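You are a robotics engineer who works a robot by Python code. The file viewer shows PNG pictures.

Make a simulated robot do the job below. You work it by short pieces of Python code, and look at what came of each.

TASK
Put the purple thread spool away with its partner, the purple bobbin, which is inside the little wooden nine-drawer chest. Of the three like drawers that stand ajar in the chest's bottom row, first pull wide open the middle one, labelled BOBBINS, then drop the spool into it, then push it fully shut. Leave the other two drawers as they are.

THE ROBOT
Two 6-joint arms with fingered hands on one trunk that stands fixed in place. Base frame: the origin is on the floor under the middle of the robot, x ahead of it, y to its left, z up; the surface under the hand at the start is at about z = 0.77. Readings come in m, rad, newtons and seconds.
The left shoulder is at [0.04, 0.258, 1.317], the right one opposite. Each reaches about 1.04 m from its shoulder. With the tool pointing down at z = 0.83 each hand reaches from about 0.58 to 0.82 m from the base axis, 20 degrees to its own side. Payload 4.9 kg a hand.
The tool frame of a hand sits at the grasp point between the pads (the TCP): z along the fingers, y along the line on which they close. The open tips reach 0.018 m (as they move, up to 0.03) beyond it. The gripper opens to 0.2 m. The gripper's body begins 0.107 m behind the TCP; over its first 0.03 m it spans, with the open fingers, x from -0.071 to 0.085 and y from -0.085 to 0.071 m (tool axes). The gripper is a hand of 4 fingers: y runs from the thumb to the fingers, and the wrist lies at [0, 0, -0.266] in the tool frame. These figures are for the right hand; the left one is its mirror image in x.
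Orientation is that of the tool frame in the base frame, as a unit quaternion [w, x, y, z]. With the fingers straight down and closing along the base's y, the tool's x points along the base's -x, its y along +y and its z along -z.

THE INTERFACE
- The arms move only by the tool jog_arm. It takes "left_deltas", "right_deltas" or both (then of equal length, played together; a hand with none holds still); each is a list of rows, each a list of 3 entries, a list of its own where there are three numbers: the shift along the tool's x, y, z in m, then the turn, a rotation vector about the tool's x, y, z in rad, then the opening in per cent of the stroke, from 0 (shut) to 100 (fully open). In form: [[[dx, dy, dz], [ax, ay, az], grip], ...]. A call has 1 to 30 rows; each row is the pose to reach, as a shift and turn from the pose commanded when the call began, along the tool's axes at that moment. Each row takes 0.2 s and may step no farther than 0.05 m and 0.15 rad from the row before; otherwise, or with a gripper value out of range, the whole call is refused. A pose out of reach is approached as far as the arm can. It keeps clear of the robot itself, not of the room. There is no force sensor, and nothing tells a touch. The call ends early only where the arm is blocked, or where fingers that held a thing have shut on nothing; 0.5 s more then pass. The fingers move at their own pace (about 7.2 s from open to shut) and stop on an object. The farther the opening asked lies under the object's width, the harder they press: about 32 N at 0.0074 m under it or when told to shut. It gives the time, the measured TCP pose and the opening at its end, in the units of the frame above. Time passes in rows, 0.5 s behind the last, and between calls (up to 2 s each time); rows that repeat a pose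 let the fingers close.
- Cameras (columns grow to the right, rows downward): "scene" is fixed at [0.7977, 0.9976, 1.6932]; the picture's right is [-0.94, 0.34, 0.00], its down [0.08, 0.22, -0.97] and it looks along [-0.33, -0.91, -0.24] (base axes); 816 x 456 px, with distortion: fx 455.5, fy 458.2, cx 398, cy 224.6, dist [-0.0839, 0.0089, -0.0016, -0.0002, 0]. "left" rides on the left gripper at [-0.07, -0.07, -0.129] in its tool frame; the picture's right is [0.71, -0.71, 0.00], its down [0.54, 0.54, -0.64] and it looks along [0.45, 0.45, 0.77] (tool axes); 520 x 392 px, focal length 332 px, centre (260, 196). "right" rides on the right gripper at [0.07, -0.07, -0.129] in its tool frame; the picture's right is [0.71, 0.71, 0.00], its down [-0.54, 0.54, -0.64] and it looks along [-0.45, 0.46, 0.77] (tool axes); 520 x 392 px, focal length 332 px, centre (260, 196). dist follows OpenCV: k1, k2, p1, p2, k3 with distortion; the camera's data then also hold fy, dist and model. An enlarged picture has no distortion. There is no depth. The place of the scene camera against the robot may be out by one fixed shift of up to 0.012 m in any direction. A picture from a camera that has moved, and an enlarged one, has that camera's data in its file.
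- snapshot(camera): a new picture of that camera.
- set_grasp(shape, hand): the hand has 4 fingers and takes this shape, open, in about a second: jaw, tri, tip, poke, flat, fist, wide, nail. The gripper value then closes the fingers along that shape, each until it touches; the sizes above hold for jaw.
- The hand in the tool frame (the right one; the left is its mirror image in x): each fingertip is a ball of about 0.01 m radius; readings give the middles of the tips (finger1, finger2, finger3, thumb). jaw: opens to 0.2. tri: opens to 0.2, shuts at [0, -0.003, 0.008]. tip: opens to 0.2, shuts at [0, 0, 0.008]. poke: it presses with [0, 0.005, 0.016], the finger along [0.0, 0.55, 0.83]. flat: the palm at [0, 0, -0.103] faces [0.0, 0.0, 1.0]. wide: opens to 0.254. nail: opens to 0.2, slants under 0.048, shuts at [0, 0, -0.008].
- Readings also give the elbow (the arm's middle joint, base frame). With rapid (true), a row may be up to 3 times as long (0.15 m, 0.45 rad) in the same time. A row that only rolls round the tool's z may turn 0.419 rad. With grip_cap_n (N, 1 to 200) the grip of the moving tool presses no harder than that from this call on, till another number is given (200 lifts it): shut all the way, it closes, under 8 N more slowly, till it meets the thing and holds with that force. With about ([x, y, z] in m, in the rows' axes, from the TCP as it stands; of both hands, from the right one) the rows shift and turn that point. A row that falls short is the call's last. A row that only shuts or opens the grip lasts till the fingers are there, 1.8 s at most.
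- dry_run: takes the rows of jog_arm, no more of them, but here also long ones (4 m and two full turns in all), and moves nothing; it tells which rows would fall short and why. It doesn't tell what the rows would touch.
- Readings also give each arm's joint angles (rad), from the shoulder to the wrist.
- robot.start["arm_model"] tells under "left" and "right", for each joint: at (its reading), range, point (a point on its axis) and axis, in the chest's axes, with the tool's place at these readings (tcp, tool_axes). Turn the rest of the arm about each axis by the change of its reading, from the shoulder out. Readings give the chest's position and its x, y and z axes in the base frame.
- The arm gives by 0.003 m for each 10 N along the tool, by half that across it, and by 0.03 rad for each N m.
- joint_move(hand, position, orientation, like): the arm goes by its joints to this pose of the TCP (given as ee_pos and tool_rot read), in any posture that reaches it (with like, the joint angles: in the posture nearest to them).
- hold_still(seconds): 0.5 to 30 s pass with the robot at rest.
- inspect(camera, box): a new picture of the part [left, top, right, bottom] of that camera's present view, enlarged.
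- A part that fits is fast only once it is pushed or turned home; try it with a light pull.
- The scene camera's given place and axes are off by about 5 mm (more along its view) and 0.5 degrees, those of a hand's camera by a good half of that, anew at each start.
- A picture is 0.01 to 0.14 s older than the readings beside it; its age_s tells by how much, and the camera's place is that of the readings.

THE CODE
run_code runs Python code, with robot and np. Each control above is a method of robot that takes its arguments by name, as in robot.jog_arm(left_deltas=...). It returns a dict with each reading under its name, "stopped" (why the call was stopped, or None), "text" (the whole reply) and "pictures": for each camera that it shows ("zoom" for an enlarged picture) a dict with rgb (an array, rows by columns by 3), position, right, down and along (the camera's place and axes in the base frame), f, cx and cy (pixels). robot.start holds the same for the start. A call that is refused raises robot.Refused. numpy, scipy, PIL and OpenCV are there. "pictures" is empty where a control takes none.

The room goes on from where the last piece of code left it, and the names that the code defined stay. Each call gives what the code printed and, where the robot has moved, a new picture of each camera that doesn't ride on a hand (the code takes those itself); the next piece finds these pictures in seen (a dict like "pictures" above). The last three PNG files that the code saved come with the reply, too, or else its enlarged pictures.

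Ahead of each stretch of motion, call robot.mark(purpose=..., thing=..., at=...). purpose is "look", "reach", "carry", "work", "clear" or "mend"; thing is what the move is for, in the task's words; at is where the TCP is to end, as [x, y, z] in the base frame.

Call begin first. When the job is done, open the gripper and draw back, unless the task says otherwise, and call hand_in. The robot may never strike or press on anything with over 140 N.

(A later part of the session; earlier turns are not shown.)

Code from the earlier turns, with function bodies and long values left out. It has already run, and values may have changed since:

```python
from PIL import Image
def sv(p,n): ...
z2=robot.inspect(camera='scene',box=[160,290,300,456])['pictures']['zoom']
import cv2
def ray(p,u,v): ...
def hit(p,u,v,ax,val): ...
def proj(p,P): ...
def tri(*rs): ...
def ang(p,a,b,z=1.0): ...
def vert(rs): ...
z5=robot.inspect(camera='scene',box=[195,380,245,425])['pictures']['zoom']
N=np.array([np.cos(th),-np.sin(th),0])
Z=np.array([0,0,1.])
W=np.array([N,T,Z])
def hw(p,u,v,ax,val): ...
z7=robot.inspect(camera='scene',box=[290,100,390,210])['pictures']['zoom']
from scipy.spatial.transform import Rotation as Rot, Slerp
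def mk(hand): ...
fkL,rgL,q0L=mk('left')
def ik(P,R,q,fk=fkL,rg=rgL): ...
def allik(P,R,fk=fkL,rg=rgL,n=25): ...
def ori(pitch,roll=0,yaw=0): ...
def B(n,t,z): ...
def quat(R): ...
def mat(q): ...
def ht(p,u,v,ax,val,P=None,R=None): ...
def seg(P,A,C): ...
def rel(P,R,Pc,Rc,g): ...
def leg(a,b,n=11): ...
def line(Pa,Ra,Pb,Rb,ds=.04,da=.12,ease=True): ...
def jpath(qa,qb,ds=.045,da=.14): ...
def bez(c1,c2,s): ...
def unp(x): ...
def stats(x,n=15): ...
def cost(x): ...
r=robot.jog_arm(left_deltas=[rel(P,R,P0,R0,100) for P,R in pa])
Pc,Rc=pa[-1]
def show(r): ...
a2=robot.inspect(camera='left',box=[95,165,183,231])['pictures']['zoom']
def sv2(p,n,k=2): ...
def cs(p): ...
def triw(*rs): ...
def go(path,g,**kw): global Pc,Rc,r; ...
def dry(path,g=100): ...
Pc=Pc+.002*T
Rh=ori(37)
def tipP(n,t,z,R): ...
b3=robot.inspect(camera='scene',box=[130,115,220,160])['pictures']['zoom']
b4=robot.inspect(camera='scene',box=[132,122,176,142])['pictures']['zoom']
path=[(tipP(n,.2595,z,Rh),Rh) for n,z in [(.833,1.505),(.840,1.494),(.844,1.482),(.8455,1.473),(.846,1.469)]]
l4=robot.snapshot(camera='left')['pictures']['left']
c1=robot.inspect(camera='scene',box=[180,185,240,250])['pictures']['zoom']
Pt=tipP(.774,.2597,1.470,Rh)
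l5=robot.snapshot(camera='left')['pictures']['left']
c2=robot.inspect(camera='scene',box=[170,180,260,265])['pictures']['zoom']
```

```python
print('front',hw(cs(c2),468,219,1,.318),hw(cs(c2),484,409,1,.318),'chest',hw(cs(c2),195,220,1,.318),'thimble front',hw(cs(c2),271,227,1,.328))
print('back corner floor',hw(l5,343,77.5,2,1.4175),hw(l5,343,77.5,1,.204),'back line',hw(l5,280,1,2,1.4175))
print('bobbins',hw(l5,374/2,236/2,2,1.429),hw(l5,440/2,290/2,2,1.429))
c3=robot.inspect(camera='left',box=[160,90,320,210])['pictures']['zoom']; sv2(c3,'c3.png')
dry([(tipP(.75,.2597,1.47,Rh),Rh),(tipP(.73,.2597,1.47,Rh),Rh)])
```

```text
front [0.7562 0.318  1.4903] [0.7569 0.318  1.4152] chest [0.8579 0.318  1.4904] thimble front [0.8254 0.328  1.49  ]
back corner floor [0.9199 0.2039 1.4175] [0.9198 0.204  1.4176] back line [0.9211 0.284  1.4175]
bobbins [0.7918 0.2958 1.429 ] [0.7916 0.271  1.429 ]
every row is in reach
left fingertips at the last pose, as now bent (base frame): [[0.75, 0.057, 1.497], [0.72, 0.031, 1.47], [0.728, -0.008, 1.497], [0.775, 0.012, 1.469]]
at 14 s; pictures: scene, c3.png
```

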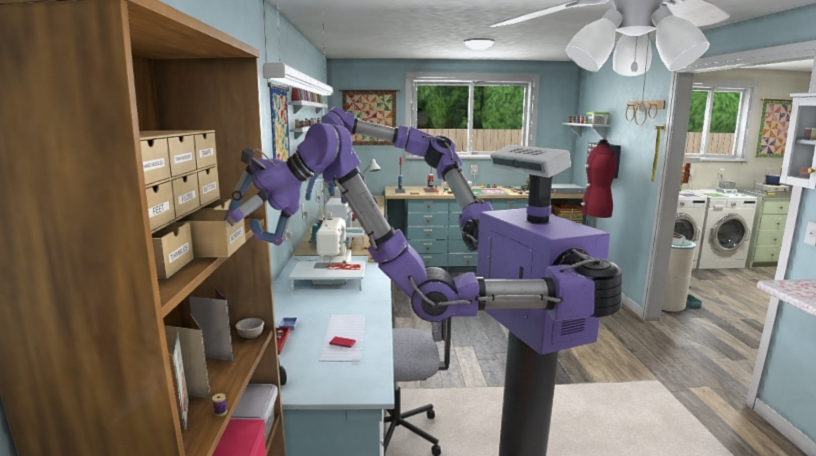

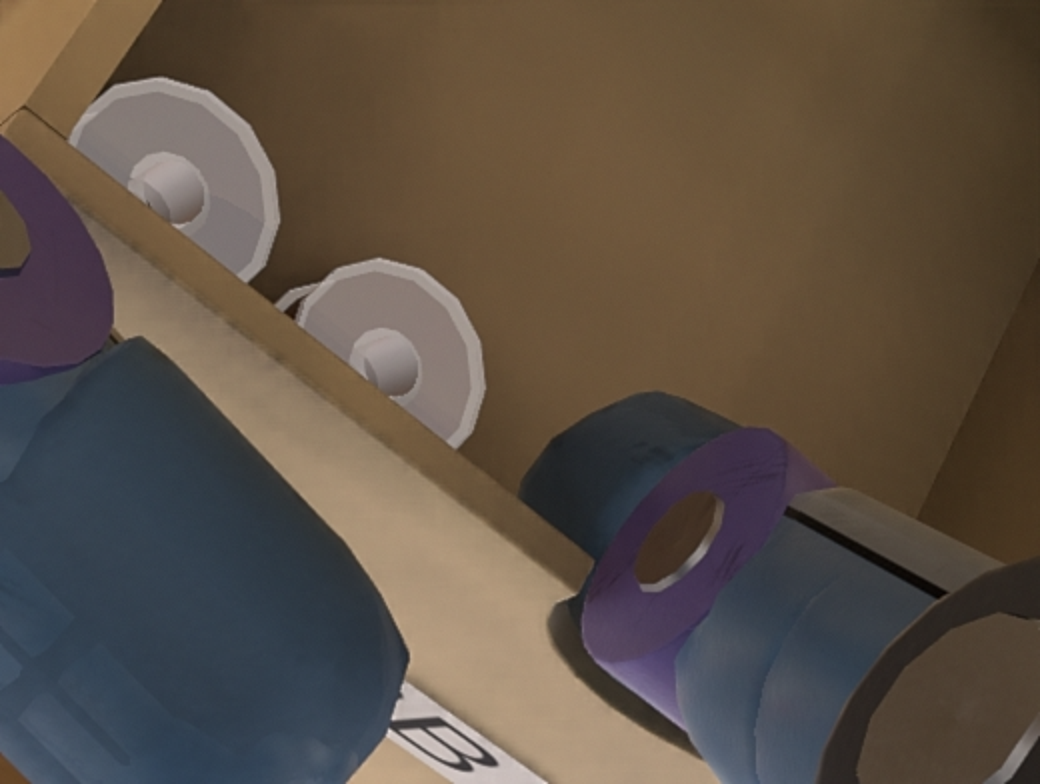

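```python
Pt=tipP(.762,.2597,1.470,Rh)
robot.mark(purpose='work',thing='middle drawer labelled BOBBINS',at=Pt.tolist())
go(line(Pc,Rc,Pt,Rh,ds=.006),100)
l6=robot.snapshot(camera='left')['pictures']['left']; sv2(l6,'l6.png')
c4=robot.inspect(camera='scene',box=[170,180,260,265])['pictures']['zoom']; sv(c4,'c4.png')
def shift(a,b,box,m=90):
    x0,y0,x1,y1=box;A=np.asarray(a['rgb']);Bm=np.asarray(b['rgb'])
    res=cv2.matchTemplate(np.ascontiguousarray(Bm),np.ascontiguousarray(A[y0:y1,x0:x1]),cv2.TM_CCOEFF_NORMED);_,mx,_,loc=cv2.minMaxLoc(res);return loc[0]-x0,loc[1]-y0,round(mx,2)
print('bobbins',shift(c2,c4,(495,265,560,325)),'thimbles',shift(c2,c4,(160,345,262,430)),'floss',shift(c2,c4,(212,60,300,125)),'mm/px',.94/c2['f']*1000)
```

```text
stopped None tcp [0.7566 0.2585 1.4757] err [ 0.0009 -0.0012  0.0009] roterr [ 0.0017 -0.0012 -0.0018] w 0.0
 tips [[-0.0347, -0.0003, -0.0391], [0.0, 0.0339, -0.0384], [0.0343, 0.0009, -0.0393], [0.0002, 0.0004, 0.0068]] 
 q [1.421, -0.354, 0.0, 1.23, 0.689, -2.147, -2.431]
 tips wall [[0.7254, 0.2932, 1.4994], [0.7055, 0.2584, 1.4716], [0.7247, 0.2242, 1.4986], [0.7618, 0.2583, 1.4713]]
bobbins (32, 0, 0.76) thimbles (0, 0, 1.0) floss (0, 0, 1.0) mm/px 0.393997820437589
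at 16 s; pictures: scene, l6.png, c4.png
```

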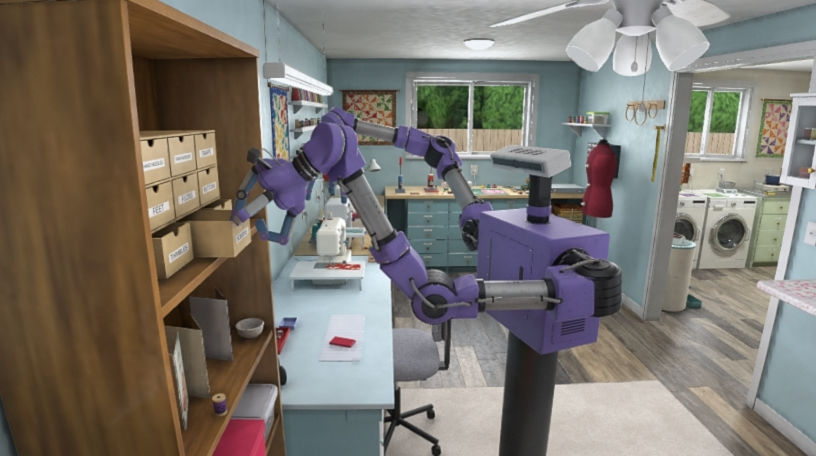

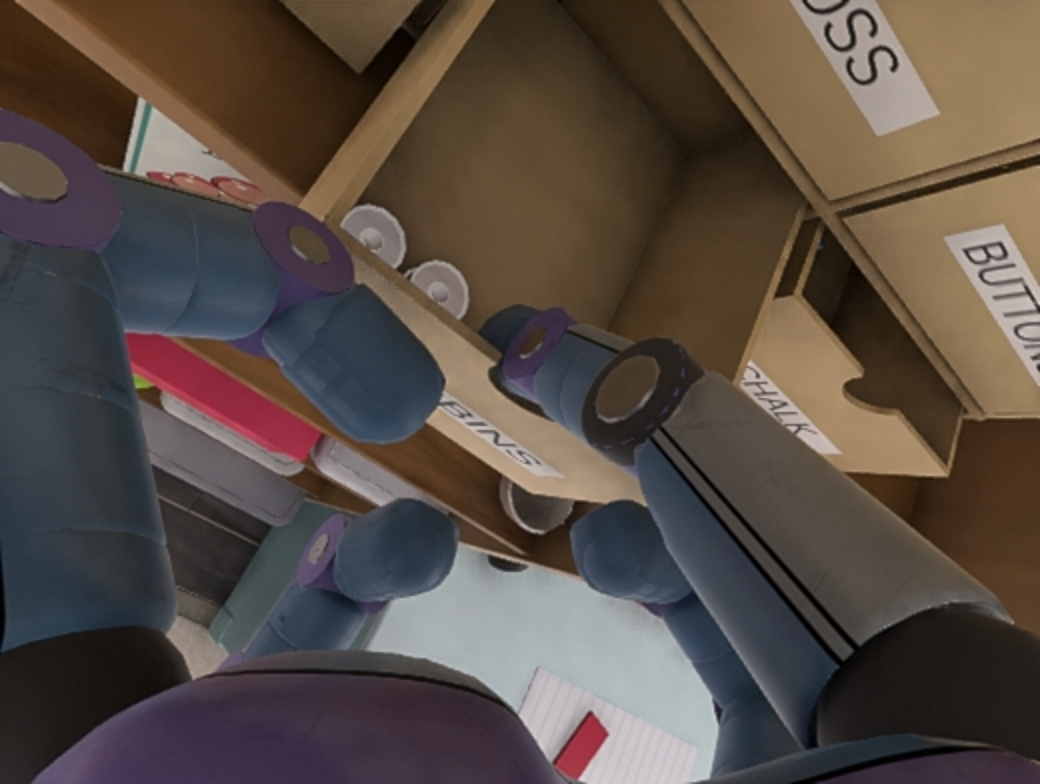

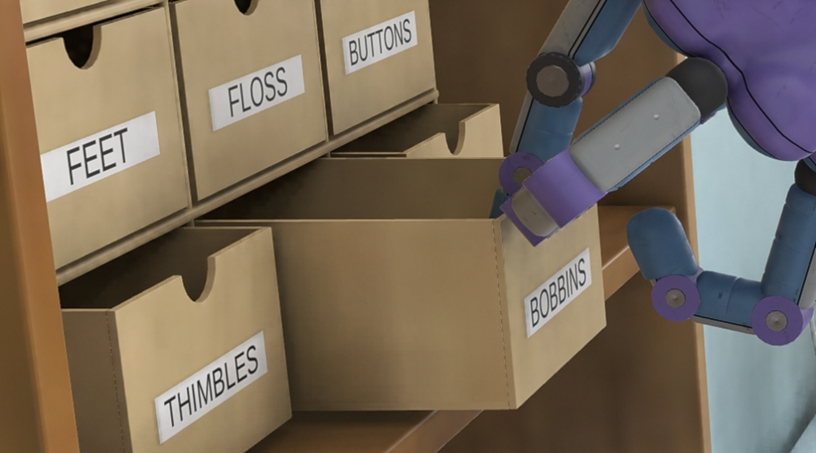

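```python
Pt=tipP(.751,.2597,1.4705,Rh)
robot.mark(purpose='work',thing='middle drawer labelled BOBBINS',at=Pt.tolist())
go(line(Pc,Rc,Pt,Rh,ds=.006),100)
l7=robot.snapshot(camera='left')['pictures']['left']; sv2(l7,'l7.png')
c5=robot.inspect(camera='scene',box=[170,180,260,265])['pictures']['zoom']; sv(c5,'c5.png')
print('bobbins',shift(c2,c5,(495,265,560,325)),'thimbles',shift(c2,c5,(160,345,262,430)),'floss',shift(c2,c5,(212,60,300,125)))
```

```text
stopped None tcp [0.7455 0.2585 1.474 ] err [ 0.0009 -0.0012 -0.0013] roterr [ 0.0017 -0.0012 -0.0018] w 0.0
 tips [[-0.0347, -0.0003, -0.0391], [0.0, 0.0339, -0.0384], [0.0343, 0.0009, -0.0393], [0.0002, -0.0013, 0.0092]] 
 q [1.401, -0.36, 0.0, 1.278, 0.71, -2.194, -2.409]
 tips wall [[0.7143, 0.2931, 1.4977], [0.6944, 0.2584, 1.4699], [0.7136, 0.2241, 1.4969], [0.7536, 0.2583, 1.4695]]
bobbins (57, 0, 0.55) thimbles (0, 0, 1.0) floss (0, 0, 1.0)
at 17 s; pictures: scene, l7.png, c5.png
```

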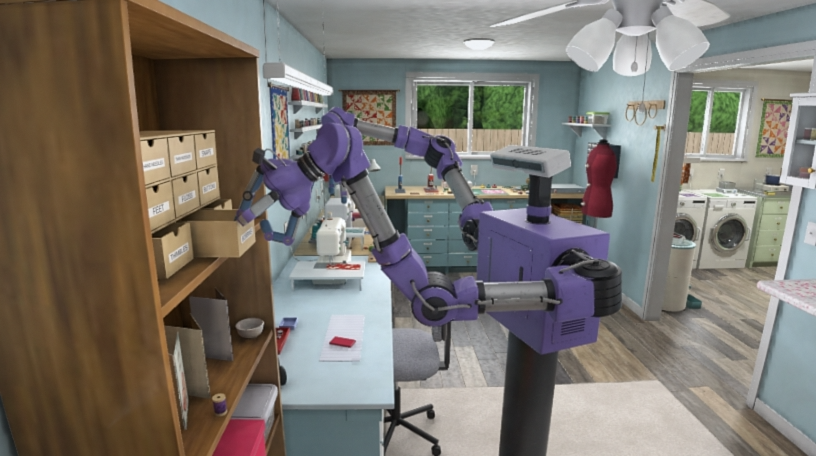

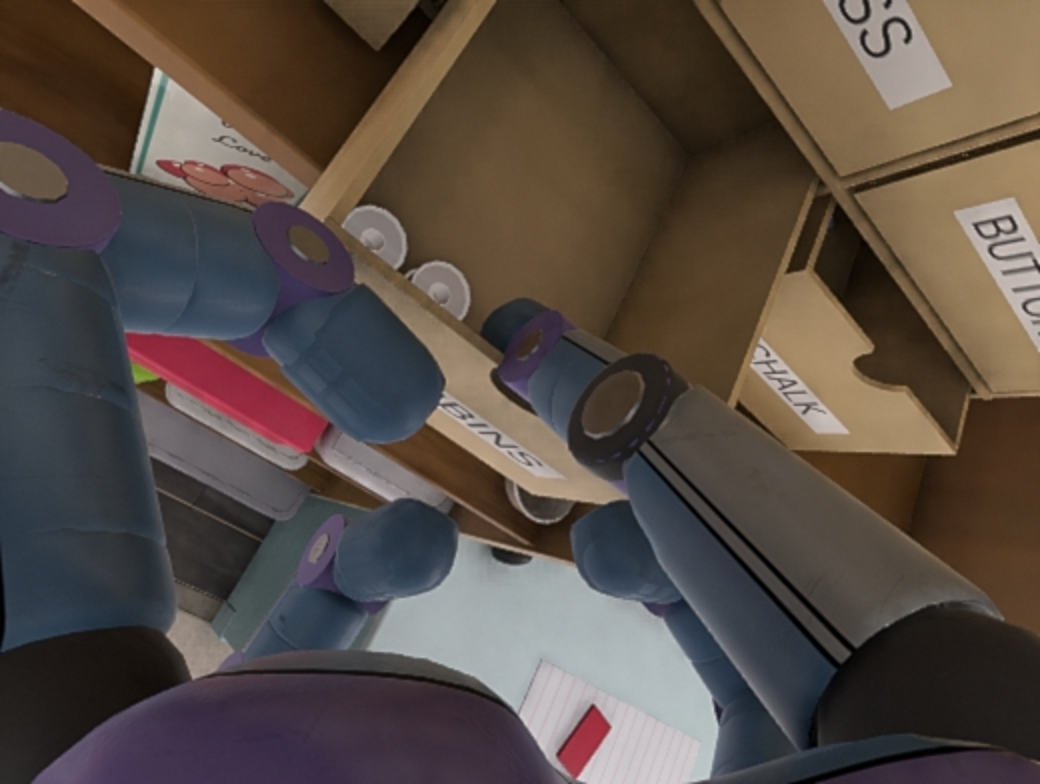

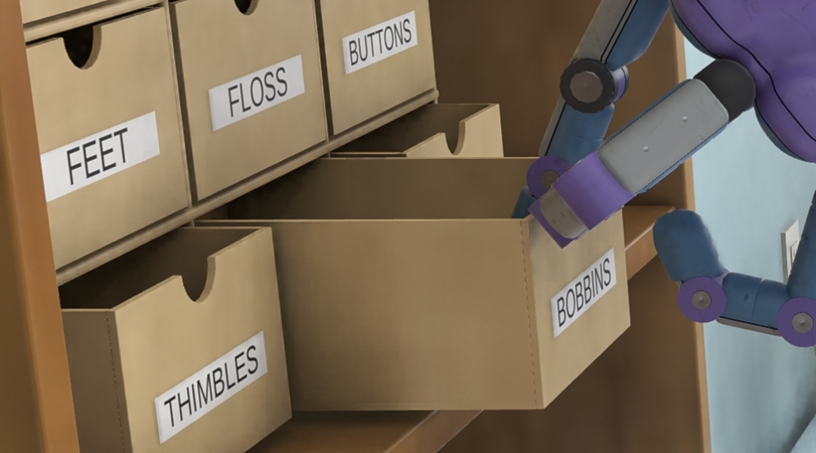

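```python
from scipy.interpolate import PchipInterpolator
def spl(wps,ks):
    # wps rows: n,t,z,pitch,roll,yaw ; ks: row index of each waypoint
    f=PchipInterpolator(ks,np.array(wps,float),axis=0)
    return [(B(*v[:3]),ori(*v[3:])) for v in f(np.arange(1,ks[-1]+1))]
def steps(path,P=None,R=None):
    pp=[(Pc if P is None else P,Rc if R is None else R)]+path
    return max(np.linalg.norm(a[0]-b[0]) for a,b in zip(pp,pp[1:])),max(Rot.from_matrix(a[1].T@b[1]).magnitude() for a,b in zip(pp,pp[1:]))
w0=list(W@Pc)+[37,0,0];print(w0)
wS=[.64,.37,1.50,37,-35,0]
p1=spl([w0,[.747,.2597,1.488,37,0,0],[.742,.26,1.520,37,0,0],[.71,.285,1.535,37,-8,0],wS],[0,2,4,6,11])
wPre=[.762,.34,1.158,60,-45,0]
p2=spl([wS,[.64,.37,1.34,39,-45,0],[.69,.355,1.22,49,-45,0],wPre],[0,10,18,25])
print(steps(p1),steps(p2,*p1[-1]))
q=np.array(r['left_joint angles'])
for P,R in p1[1::3]+p2[::4]+[(B(.8,.34,1.093),ori(60,-45))]:
    q,e=ik(P,R,q);pts=fkL(q,True)[2];print(W@P,q,round(e,4),'wrist',W@pts[5],'elbow',W@pts[3])
dry(p1+p2[::2]+[(B(.8,.34,1.093),ori(60,-45))])
d1=robot.inspect(camera='scene',box=[270,105,400,200])['pictures']['zoom']
im=np.ascontiguousarray(d1['rgb']).copy();wc=Pc-Rc[:,2]*.266;uv=proj(cs(d1),wc);dist=(wc-d1['position'])@d1['along']
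for rr in (.002,.06,.09): cv2.circle(im,tuple(int(x) for x in uv),int(rr/dist*d1['f']),(255,0,0),1)
Image.fromarray(im).save('d1.png')
im=np.ascontiguousarray(z7['rgb']).copy();wc=np.array([.4323,-.662,1.671]);uv=proj(cs(z7),wc);dist=(wc-z7['position'])@z7['along']
for rr in (.002,.06,.09): cv2.circle(im,tuple(int(x) for x in uv),int(rr/dist*z7['f']),(255,0,0),1)
Image.fromarray(im).save('d2.png')
```

```text
[np.float64(0.7446109159196216), np.float64(0.2597), np.float64(1.4753145201852162), 37, 0, 0]
(np.float64(0.02766503945483384), 0.10793116094332932) (np.float64(0.017619495609090107), 0.0297250718276052)
[0.747  0.2597 1.488 ] [ 1.445  -0.3479  0.      1.2329  0.7299 -2.194  -2.3984] 0.0 wrist [0.5348 0.2596 1.6479] elbow [0.3299 0.2491 1.3055]
[0.7287 0.269  1.5301] [ 1.5358 -0.3115  0.      1.1988  0.8321 -2.2801 -2.2792] 0.0 wrist [0.5165 0.269  1.69  ] elbow [0.3296 0.2626 1.3373]
[0.6805 0.3154 1.531 ] [ 1.4829 -0.2276  0.      1.3766  1.0724 -2.5218 -1.881 ] 0.0 wrist [0.4683 0.3153 1.6909] elbow [0.3284 0.294  1.3177]
[0.64 0.37 1.5 ] [ 1.3755 -0.1076  0.      1.5603  1.3469 -2.7207 -1.4347] 0.0 wrist [0.4278 0.37   1.6599] elbow [0.3193 0.3375 1.2771]
[0.64   0.37   1.4835] [ 1.3328 -0.1117  0.      1.5973  1.3296 -2.7087 -1.4247] 0.0 wrist [0.4279 0.37   1.6435] elbow [0.3177 0.3354 1.2614]
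[0.64   0.37   1.4186] [ 1.1724 -0.1285  0.      1.7171  1.2404 -2.6378 -1.4209] 0.0 wrist [0.4294 0.37   1.5806] elbow [0.3062 0.325  1.2036]
[0.64   0.37   1.3555] [ 1.0265 -0.1451  0.      1.7996  1.1362 -2.5449 -1.4802] 0.0 wrist [0.4325 0.37   1.5215] elbow [0.2883 0.3124 1.1538]
[0.6503 0.3667 1.2917] [ 0.916  -0.1758  0.      1.8034  1.007  -2.4375 -1.5991] 0.0 wrist [0.4516 0.3666 1.4681] elbow [0.2715 0.2949 1.1192]
[0.6819 0.3572 1.2319] [ 0.8918 -0.2196  0.      1.6677  0.863  -2.3316 -1.6986] 0.0 wrist [0.5025 0.3571 1.428 ] elbow [0.2696 0.2773 1.1138]
[0.7171 0.3488 1.1892] [ 0.9358 -0.2399  0.      1.4701  0.764  -2.2395 -1.7512] 0.0 wrist [0.5588 0.3488 1.4026] elbow [0.2789 0.2727 1.1283]
[0.762 0.34  1.158] [ 1.0675 -0.2445  0.      1.1523  0.6804 -2.1184 -1.7882] 0.0 wrist [0.6292 0.34   1.3881] elbow [0.3   0.278 1.171]
[0.8   0.34  1.093] [ 1.0794 -0.2374  0.      0.9452  0.5391 -1.8345 -1.9299] 0.0 wrist [0.6672 0.34   1.3231] elbow [0.3013 0.2811 1.1747]
every row is in reach
left fingertips at the last pose, as now bent (base frame): [[0.836, 0.102, 1.114], [0.82, 0.056, 1.114], [0.86, 0.043, 1.138], [0.871, 0.065, 1.085]]
at 17 s; pictures: scene, d1.png, d2.png
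```

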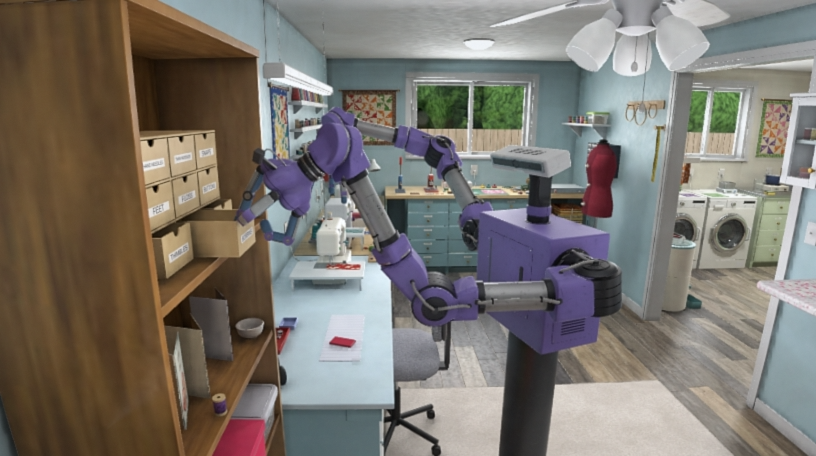

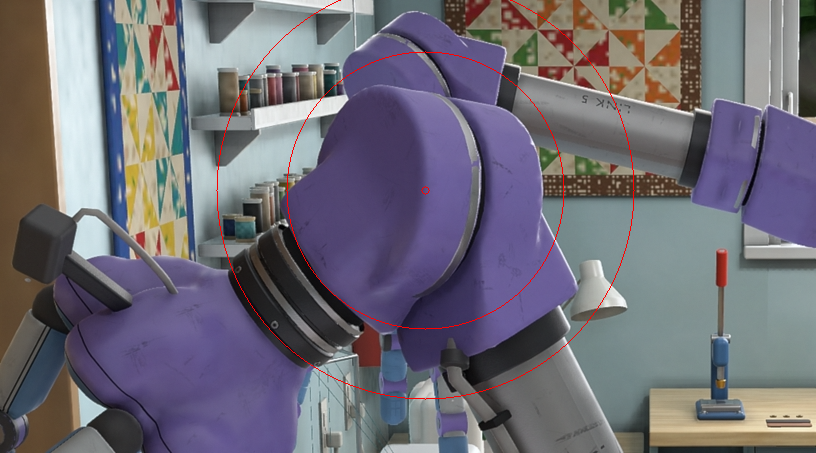

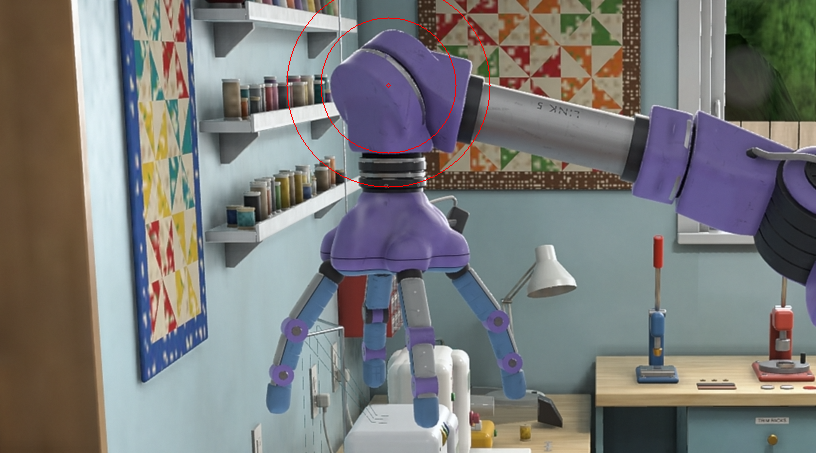

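```python
robot.mark(purpose='clear',thing='middle drawer labelled BOBBINS',at=p1[-1][0].tolist())
go(p1,100)
robot.mark(purpose='reach',thing='purple thread spool',at=B(.8,.34,1.093).tolist())
r=robot.set_grasp(shape='jaw',hand='left');show(r)
l8=robot.snapshot(camera='left')['pictures']['left']; sv2(l8,'l8.png')
c6=robot.inspect(camera='scene',box=[170,180,260,265])['pictures']['zoom']; sv(c6,'c6.png')
print('bobbins',shift(c5,c6,(552,265,617,325)))
```

```text
stopped None tcp [0.6387 0.3692 1.5002] err [-0.0013 -0.0008  0.0002] roterr [ 0.0015  0.0014 -0.0026] w 0.0
 tips [[-0.0347, -0.0003, -0.0391], [0.0, 0.0339, -0.0384], [0.0343, 0.0009, -0.0393], [-0.0003, -0.0003, 0.0082]] 
 q [1.374, -0.11, 0.0, 1.566, 1.349, -2.724, -1.429]
 tips wall [[0.5956, 0.3978, 1.5079], [0.5913, 0.3497, 1.5011], [0.6187, 0.3406, 1.539], [0.6453, 0.3696, 1.4953]]
stopped None tcp [0.6388 0.3693 1.5003] err [-0.0012 -0.0007  0.0003] roterr [-0.0029 -0.0002 -0.0015] w 0.1919
 tips [[-0.1074, 0.0004, 0.0091], [-0.0006, 0.108, 0.0076], [0.1085, 0.0005, 0.0074], [-0.0009, -0.1058, 0.01]] 
 q [1.375, -0.11, 0.0, 1.562, 1.351, -2.73, -1.428]
 tips wall [[0.6087, 0.457, 1.4453], [0.5912, 0.3077, 1.425], [0.682, 0.2802, 1.5453], [0.6988, 0.4309, 1.5628]]
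bobbins (0, 0, 0.99)
at 21 s; pictures: scene, l8.png, c6.png
```

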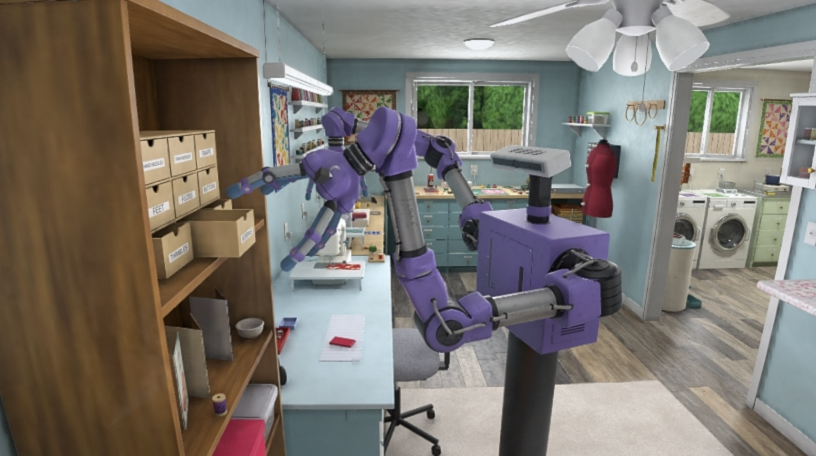

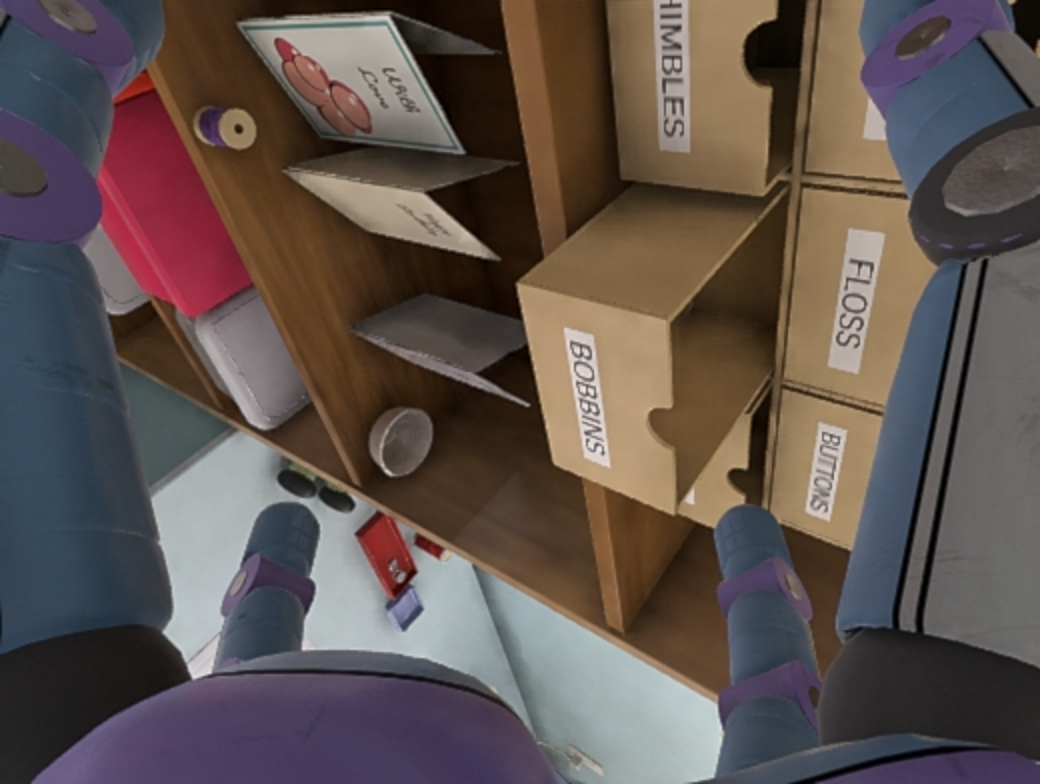

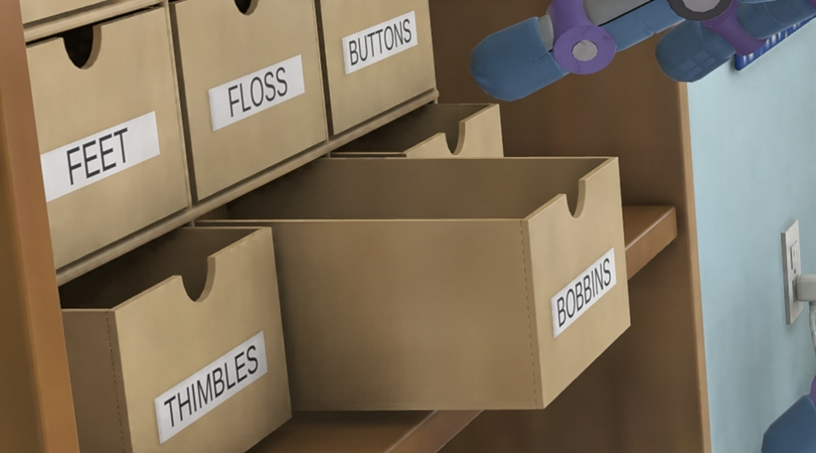

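```python
print('spool top',*triw(ray(cs(z5),399,171),ray(l8,238/2,129/2)))
print('card2 bottom',*triw(ray(cs(z2),358,289),ray(l8,284/2,170/2)),'top',*triw(ray(cs(z2),340,107),ray(l8,423/2,192/2)))
print('card1 bottom',*triw(ray(cs(z2),289,375),ray(l8,238/2,22/2)),'top',*triw(ray(cs(z2),262,176),ray(l8,389/2,12/2)))
go(p2,27)
l9=robot.snapshot(camera='left')['pictures']['left']; sv2(l9,'l9.png')
e1=robot.inspect(camera='scene',box=[185,335,285,425])['pictures']['zoom']; sv(e1,'e1.png')
```

```text
spool top [0.806  0.3367 1.1009] [0.0007 0.0007]
card2 bottom [0.8524 0.281  1.0582] [0.0013 0.0013] top [0.8472 0.2853 1.2367] [0.0006 0.0006]
card1 bottom [0.8628 0.3942 1.0607] [0.0015 0.0015] top [0.8605 0.3967 1.2367] [0.0003 0.0003]
stopped None tcp [0.7619 0.3385 1.1571] err [-0.0001 -0.0015 -0.0009] roterr [-0.0036 -0.0002 -0.0053] w 0.0548
 tips [[-0.0362, 0.0001, 0.0075], [0.0001, 0.0362, 0.0085], [0.0367, -0.0001, 0.0076], [-0.0005, -0.037, 0.0084]] 
 q [1.068, -0.246, 0.0, 1.148, 0.681, -2.119, -1.782]
 tips wall [[0.7433, 0.3639, 1.1377], [0.7441, 0.3127, 1.1371], [0.7884, 0.3127, 1.1636], [0.7884, 0.3651, 1.1625]]
at 26 s; pictures: scene, l9.png, e1.png
```

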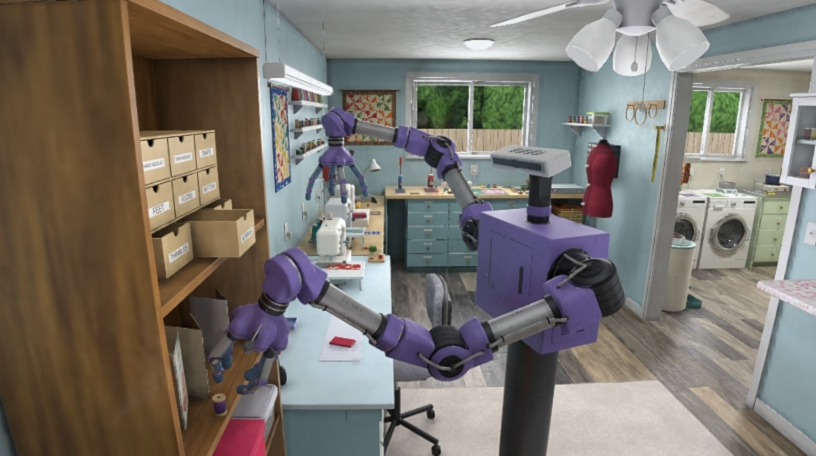

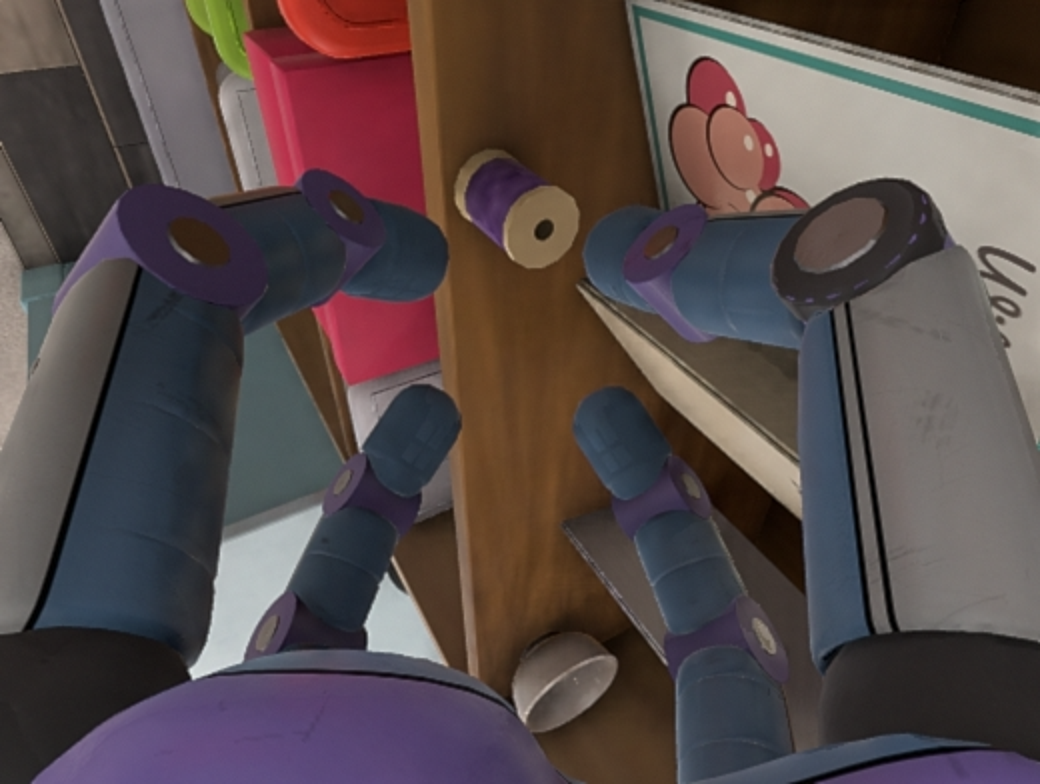

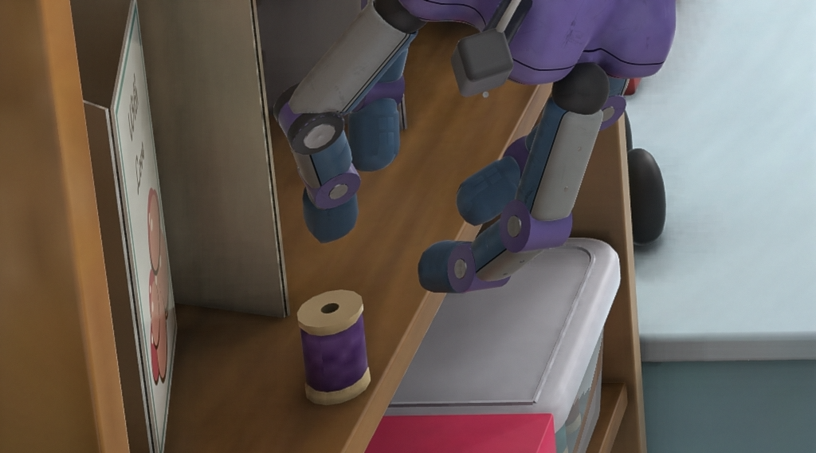

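```python
r9=r;P=np.array(r['left_ee_pos']);R=mat(r['left_tool_rot'])
tips=[P+R@np.array(t) for t in r['left_fingertips']]
def overlay(p,pts,name,k=2,rad=.0105):
    im=cv2.resize(np.ascontiguousarray(p['rgb']),None,fx=k,fy=k,interpolation=cv2.INTER_CUBIC)
    for X in pts:
        d=X-p['position'];d=d/np.linalg.norm(d);a=np.cross(d,Z);a/=np.linalg.norm(a);b=np.cross(d,a)
        c=np.array([proj(p,X+rad*(a*np.cos(t)+b*np.sin(t)))*k for t in np.linspace(0,6.283,40)])
        cv2.polylines(im,[c.round().astype(np.int32)],True,(255,255,0),1)
    Image.fromarray(im).save(name)
overlay(l9,tips,'o1.png');overlay(cs(e1),tips,'o2.png')
print('top',*triw(ray(cs(z5),399,171),ray(l9,543/2,230/2)))
print('top',*triw(ray(a2,505/2,369/2),ray(l9,543/2,230/2)))
print('top',*triw(ray(l8,238/2,129/2),ray(l9,543/2,230/2)))
print('top all',*triw(ray(cs(z5),399,171),ray(a2,505/2,369/2),ray(l8,238/2,129/2),ray(l9,543/2,230/2)))
print('card2',*triw(ray(cs(z2),358,289),ray(l8,284/2,170/2),ray(l9,577/2,285/2)))
print('thumb k1',ht(l9,840/2,235/2,0,-.014,P,R),'k2',ht(l9,660/2,242/2,0,-.011,P,R))
```

```text
top [0.8042 0.3377 1.1009] [0.0008 0.0008]
top [0.8026 0.3397 1.1034] [0.0009 0.0009]
top [0.8078 0.3352 1.0961] [0.0014 0.0014]
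top all [0.8044 0.3383 1.1018] [0.0002 0.0014 0.002  0.0015]
card2 [0.8519 0.2804 1.0572] [0.0004 0.0023 0.002 ]
thumb k1 [-0.014  -0.0707 -0.0545] k2 [-0.011  -0.0476 -0.0204]
at 26 s; pictures: o1.png, o2.png
```

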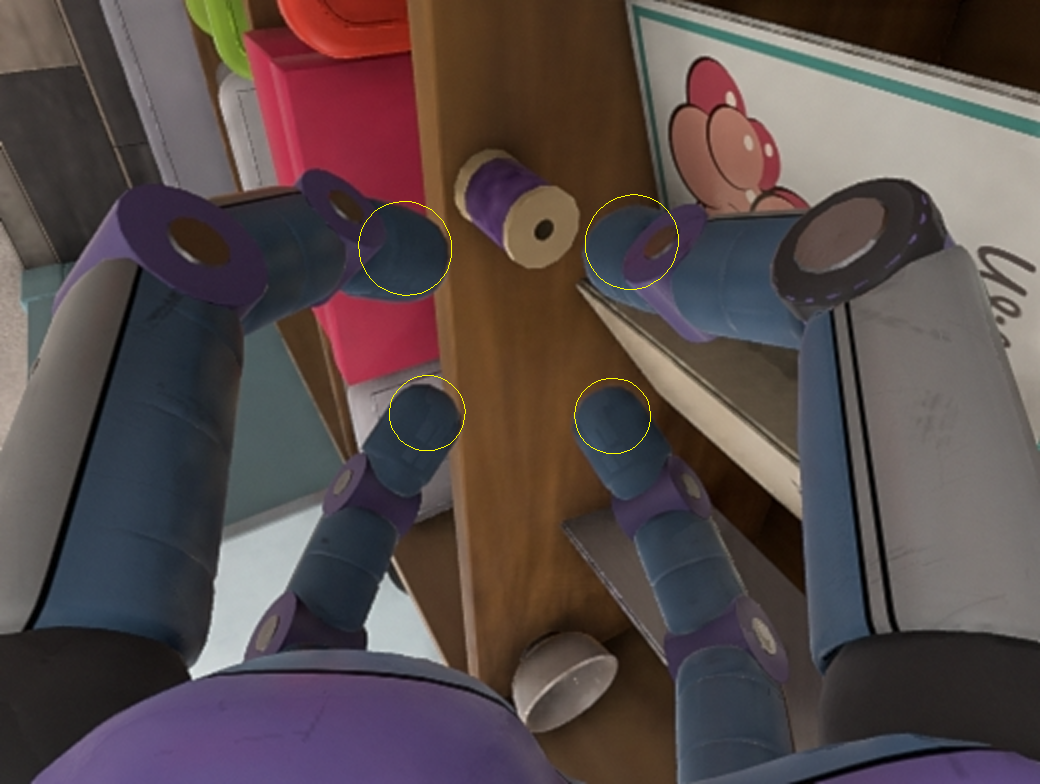

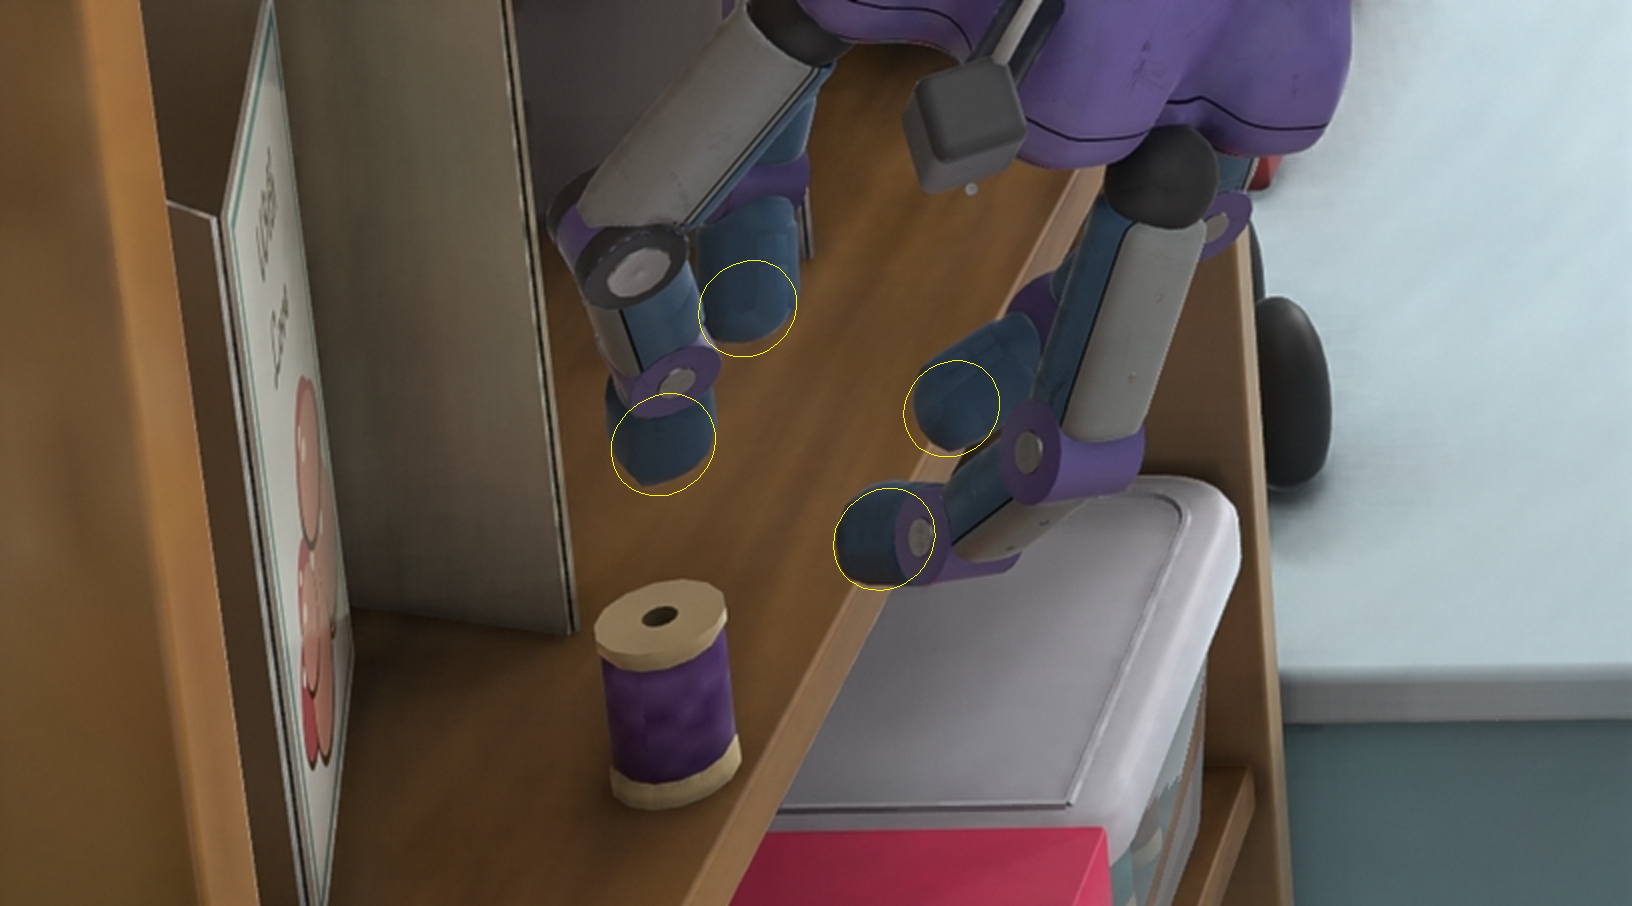

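```python
Rs=ori(60,-45)
wG=list(W@tipP(.8045,.340,1.085,Rs))+[60,-45,0]
p3=spl([wPre,[.785,.34,1.138,60,-45,0],[.799,.34,1.114,60,-45,0],wG],[0,3,5,8])
robot.mark(purpose='reach',thing='purple thread spool',at=p3[-1][0].tolist())
go(p3,[27]*6+[25,23.5],grip_cap_n=8)
l10=robot.snapshot(camera='left')['pictures']['left']; sv2(l10,'l10.png')
e2=robot.inspect(camera='scene',box=[185,350,265,425])['pictures']['zoom']; sv(e2,'e2.png')
```

```text
stopped None tcp [0.7984 0.3391 1.0909] err [-0.0021 -0.0009 -0.001 ] roterr [ 0.0007 -0.0006 -0.0044] w 0.0493
 tips [[-0.0329, 0.0005, 0.0076], [-0.0005, 0.0337, 0.0085], [0.033, -0.0003, 0.0064], [0.0001, -0.0332, 0.0079]] 
 q [1.073, -0.239, 0.0, 0.951, 0.536, -1.834, -1.925]
 tips wall [[0.7816, 0.3619, 1.0725], [0.7818, 0.3155, 1.0715], [0.822, 0.316, 1.0972], [0.8226, 0.3626, 1.0958]]
at 28 s; pictures: scene, l10.png, e2.png
```

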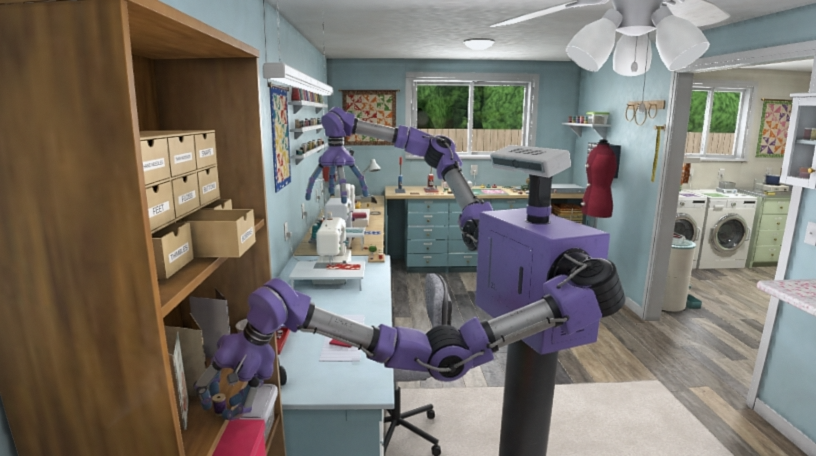

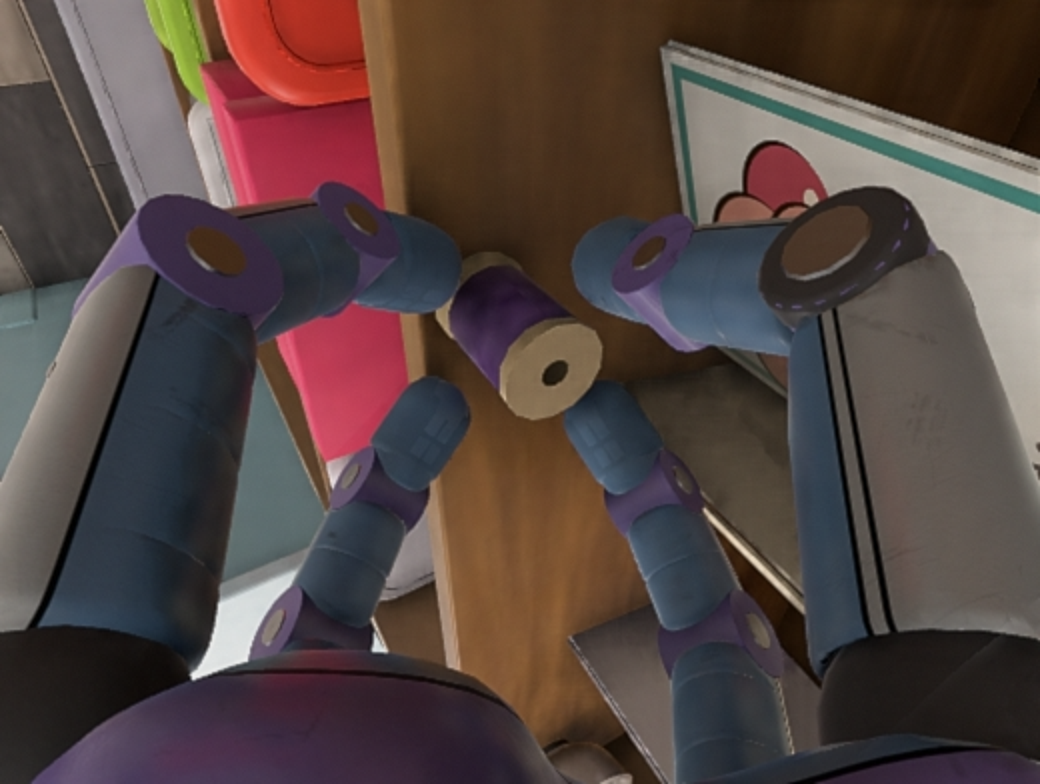

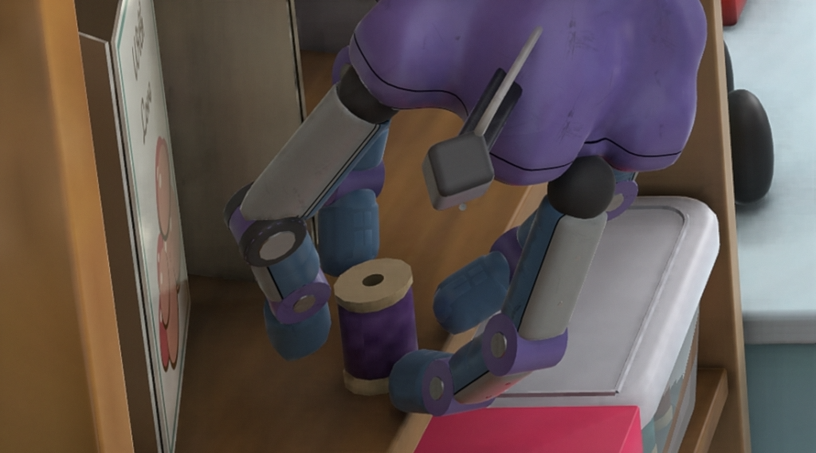

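```python
print('top',*triw(ray(cs(e2),372,280),ray(l10,555/2,372/2)))
Pn=Pc+.002*N-.001*Z
go([(Pn,Rs)]*3,[20,0,0],grip_cap_n=8)
l11=robot.snapshot(camera='left')['pictures']['left']; sv2(l11,'l11.png')
e3=robot.inspect(camera='scene',box=[185,350,265,425])['pictures']['zoom']; sv(e3,'e3.png')
```

```text
top [0.8029 0.3411 1.1024] [0.0014 0.0014]
stopped None tcp [0.8034 0.3395 1.0905] err [ 0.0009 -0.0005 -0.0004] roterr [ 0.0007 -0.0006 -0.0044] w 0.0297
 tips [[-0.0225, -0.0004, 0.0087], [0.0007, 0.0218, 0.0069], [0.0191, -0.0001, 0.007], [-0.0005, -0.0227, 0.0065]] 
 q [1.082, -0.237, 0.0, 0.932, 0.534, -1.822, -1.93]
 tips wall [[0.7941, 0.3556, 1.0751], [0.794, 0.3235, 1.0771], [0.8187, 0.3261, 1.0912], [0.8202, 0.356, 1.0927]]
at 30 s; pictures: scene, l11.png, e3.png
```

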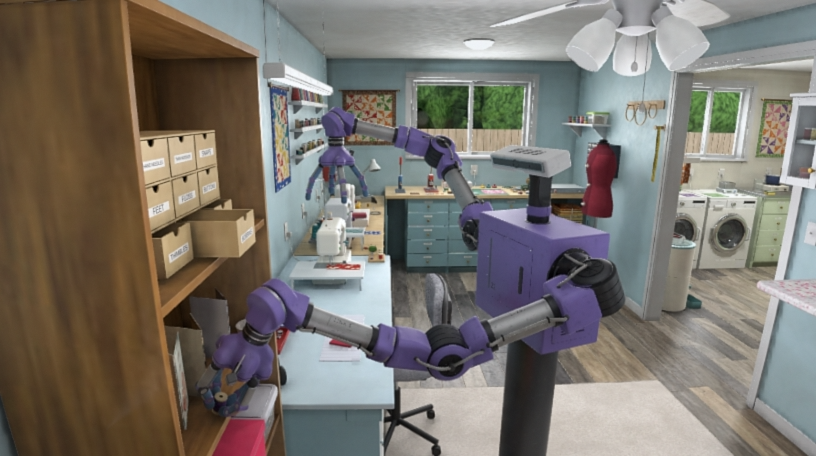

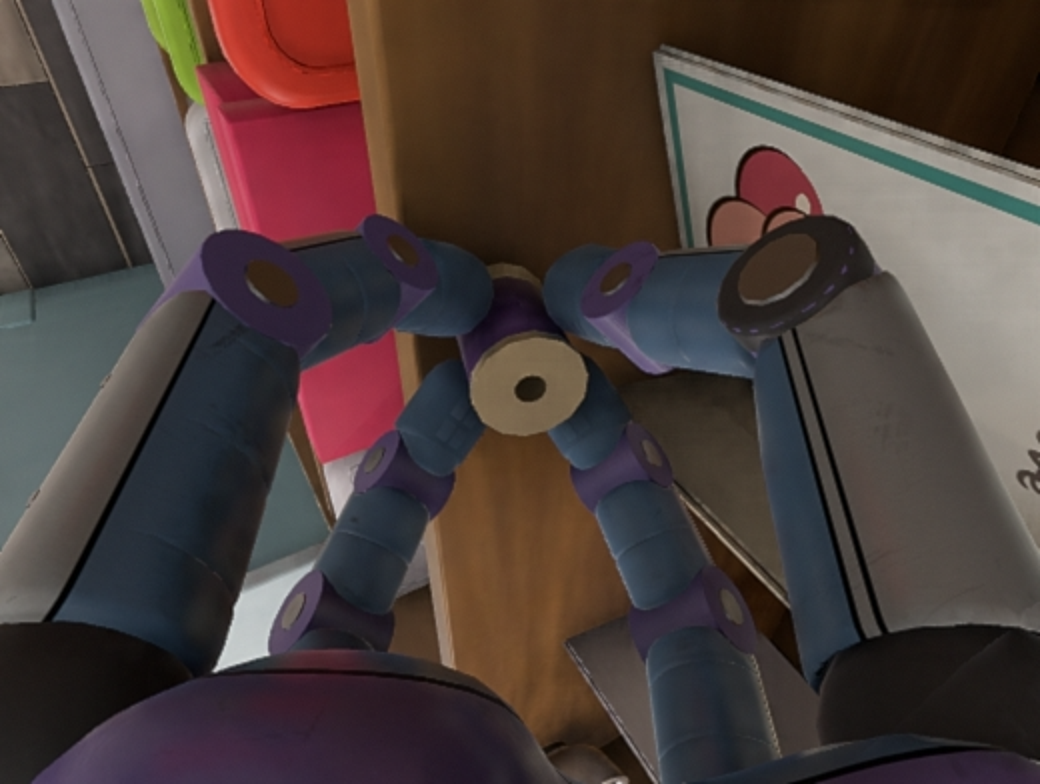

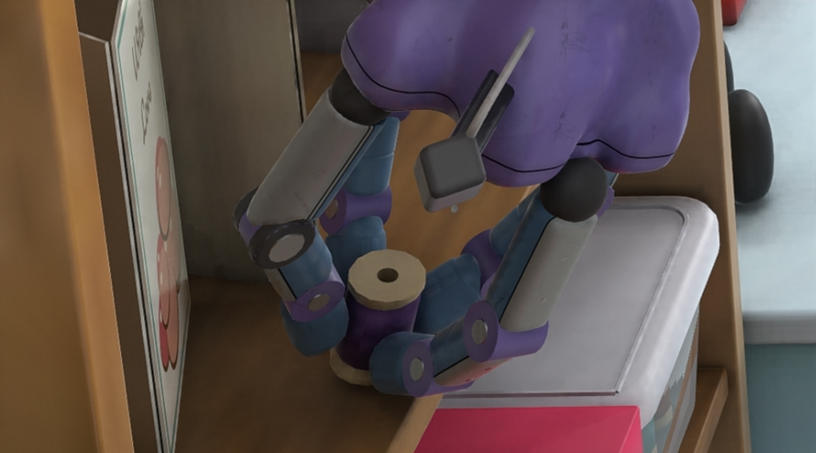

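```python
w0=list(W@Pc)+[60,-45,0]
wO=[.802,.26,1.525,42,-45,0]
p4=spl([w0,[.795,.34,1.118,60,-45,0],[.76,.342,1.16,57,-45,0],[.69,.347,1.26,45,-45,0],[.665,.342,1.40,38,-45,0],[.682,.32,1.53,37,-45,0],[.75,.275,1.553,40,-45,0],wO],[0,3,6,11,16,22,26,30])
print(steps(p4))
for P,R in p4[14:]: print(W@P)
d=robot.dry_run(left_deltas=[rel(P,R,Pc,Rc,0) for P,R in p4]);print(d['text'])
if 'every row' in d['text']:
    robot.mark(purpose='carry',thing='purple thread spool',at=p4[-1][0].tolist())
    go(p4,0)
    l12=robot.snapshot(camera='left')['pictures']['left']; sv2(l12,'l12.png')
    f1=robot.inspect(camera='scene',box=[170,180,260,265])['pictures']['zoom']; sv(f1,'f1.png')
```

```text
(np.float64(0.030499138010735845), 0.04886914939939811)
[0.6664 0.3435 1.3735]
[0.665 0.342 1.4  ]
[0.6656 0.3401 1.4254]
[0.6671 0.3375 1.4516]
[0.6697 0.3341 1.4768]
[0.6731 0.3301 1.4994]
[0.6772 0.3254 1.5177]
[0.682 0.32  1.53 ]
[0.6927 0.3108 1.5385]
[0.7112 0.2975 1.5459]
[0.732  0.2841 1.551 ]
[0.75  0.275 1.553]
[0.7644 0.2695 1.5511]
[0.7779 0.2647 1.5457]
[0.7904 0.2613 1.5369]
[0.802 0.26  1.525]
every row is in reach
left fingertips at the last pose, as now bent (base frame): [[0.844, 0.006, 1.507], [0.833, -0.024, 1.508], [0.852, -0.027, 1.529], [0.863, 0.0, 1.531]]
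stopped None tcp [0.8018 0.26   1.524 ] err [-0.0002  0.     -0.001 ] roterr [-0.0002  0.0003  0.0014] w 0.03
 tips [[-0.0221, -0.0001, 0.0076], [-0.0003, 0.0221, 0.007], [0.0191, -0.0001, 0.007], [-0.0004, -0.0215, 0.0063]] 
 q [1.794, -0.29, 0.0, 0.625, 0.691, -1.911, -1.721]
 tips wall [[0.7971, 0.2758, 1.5074], [0.7964, 0.2446, 1.5075], [0.8161, 0.2466, 1.5294], [0.8165, 0.2755, 1.5309]]
at 37 s; pictures: scene, l12.png, f1.png
```

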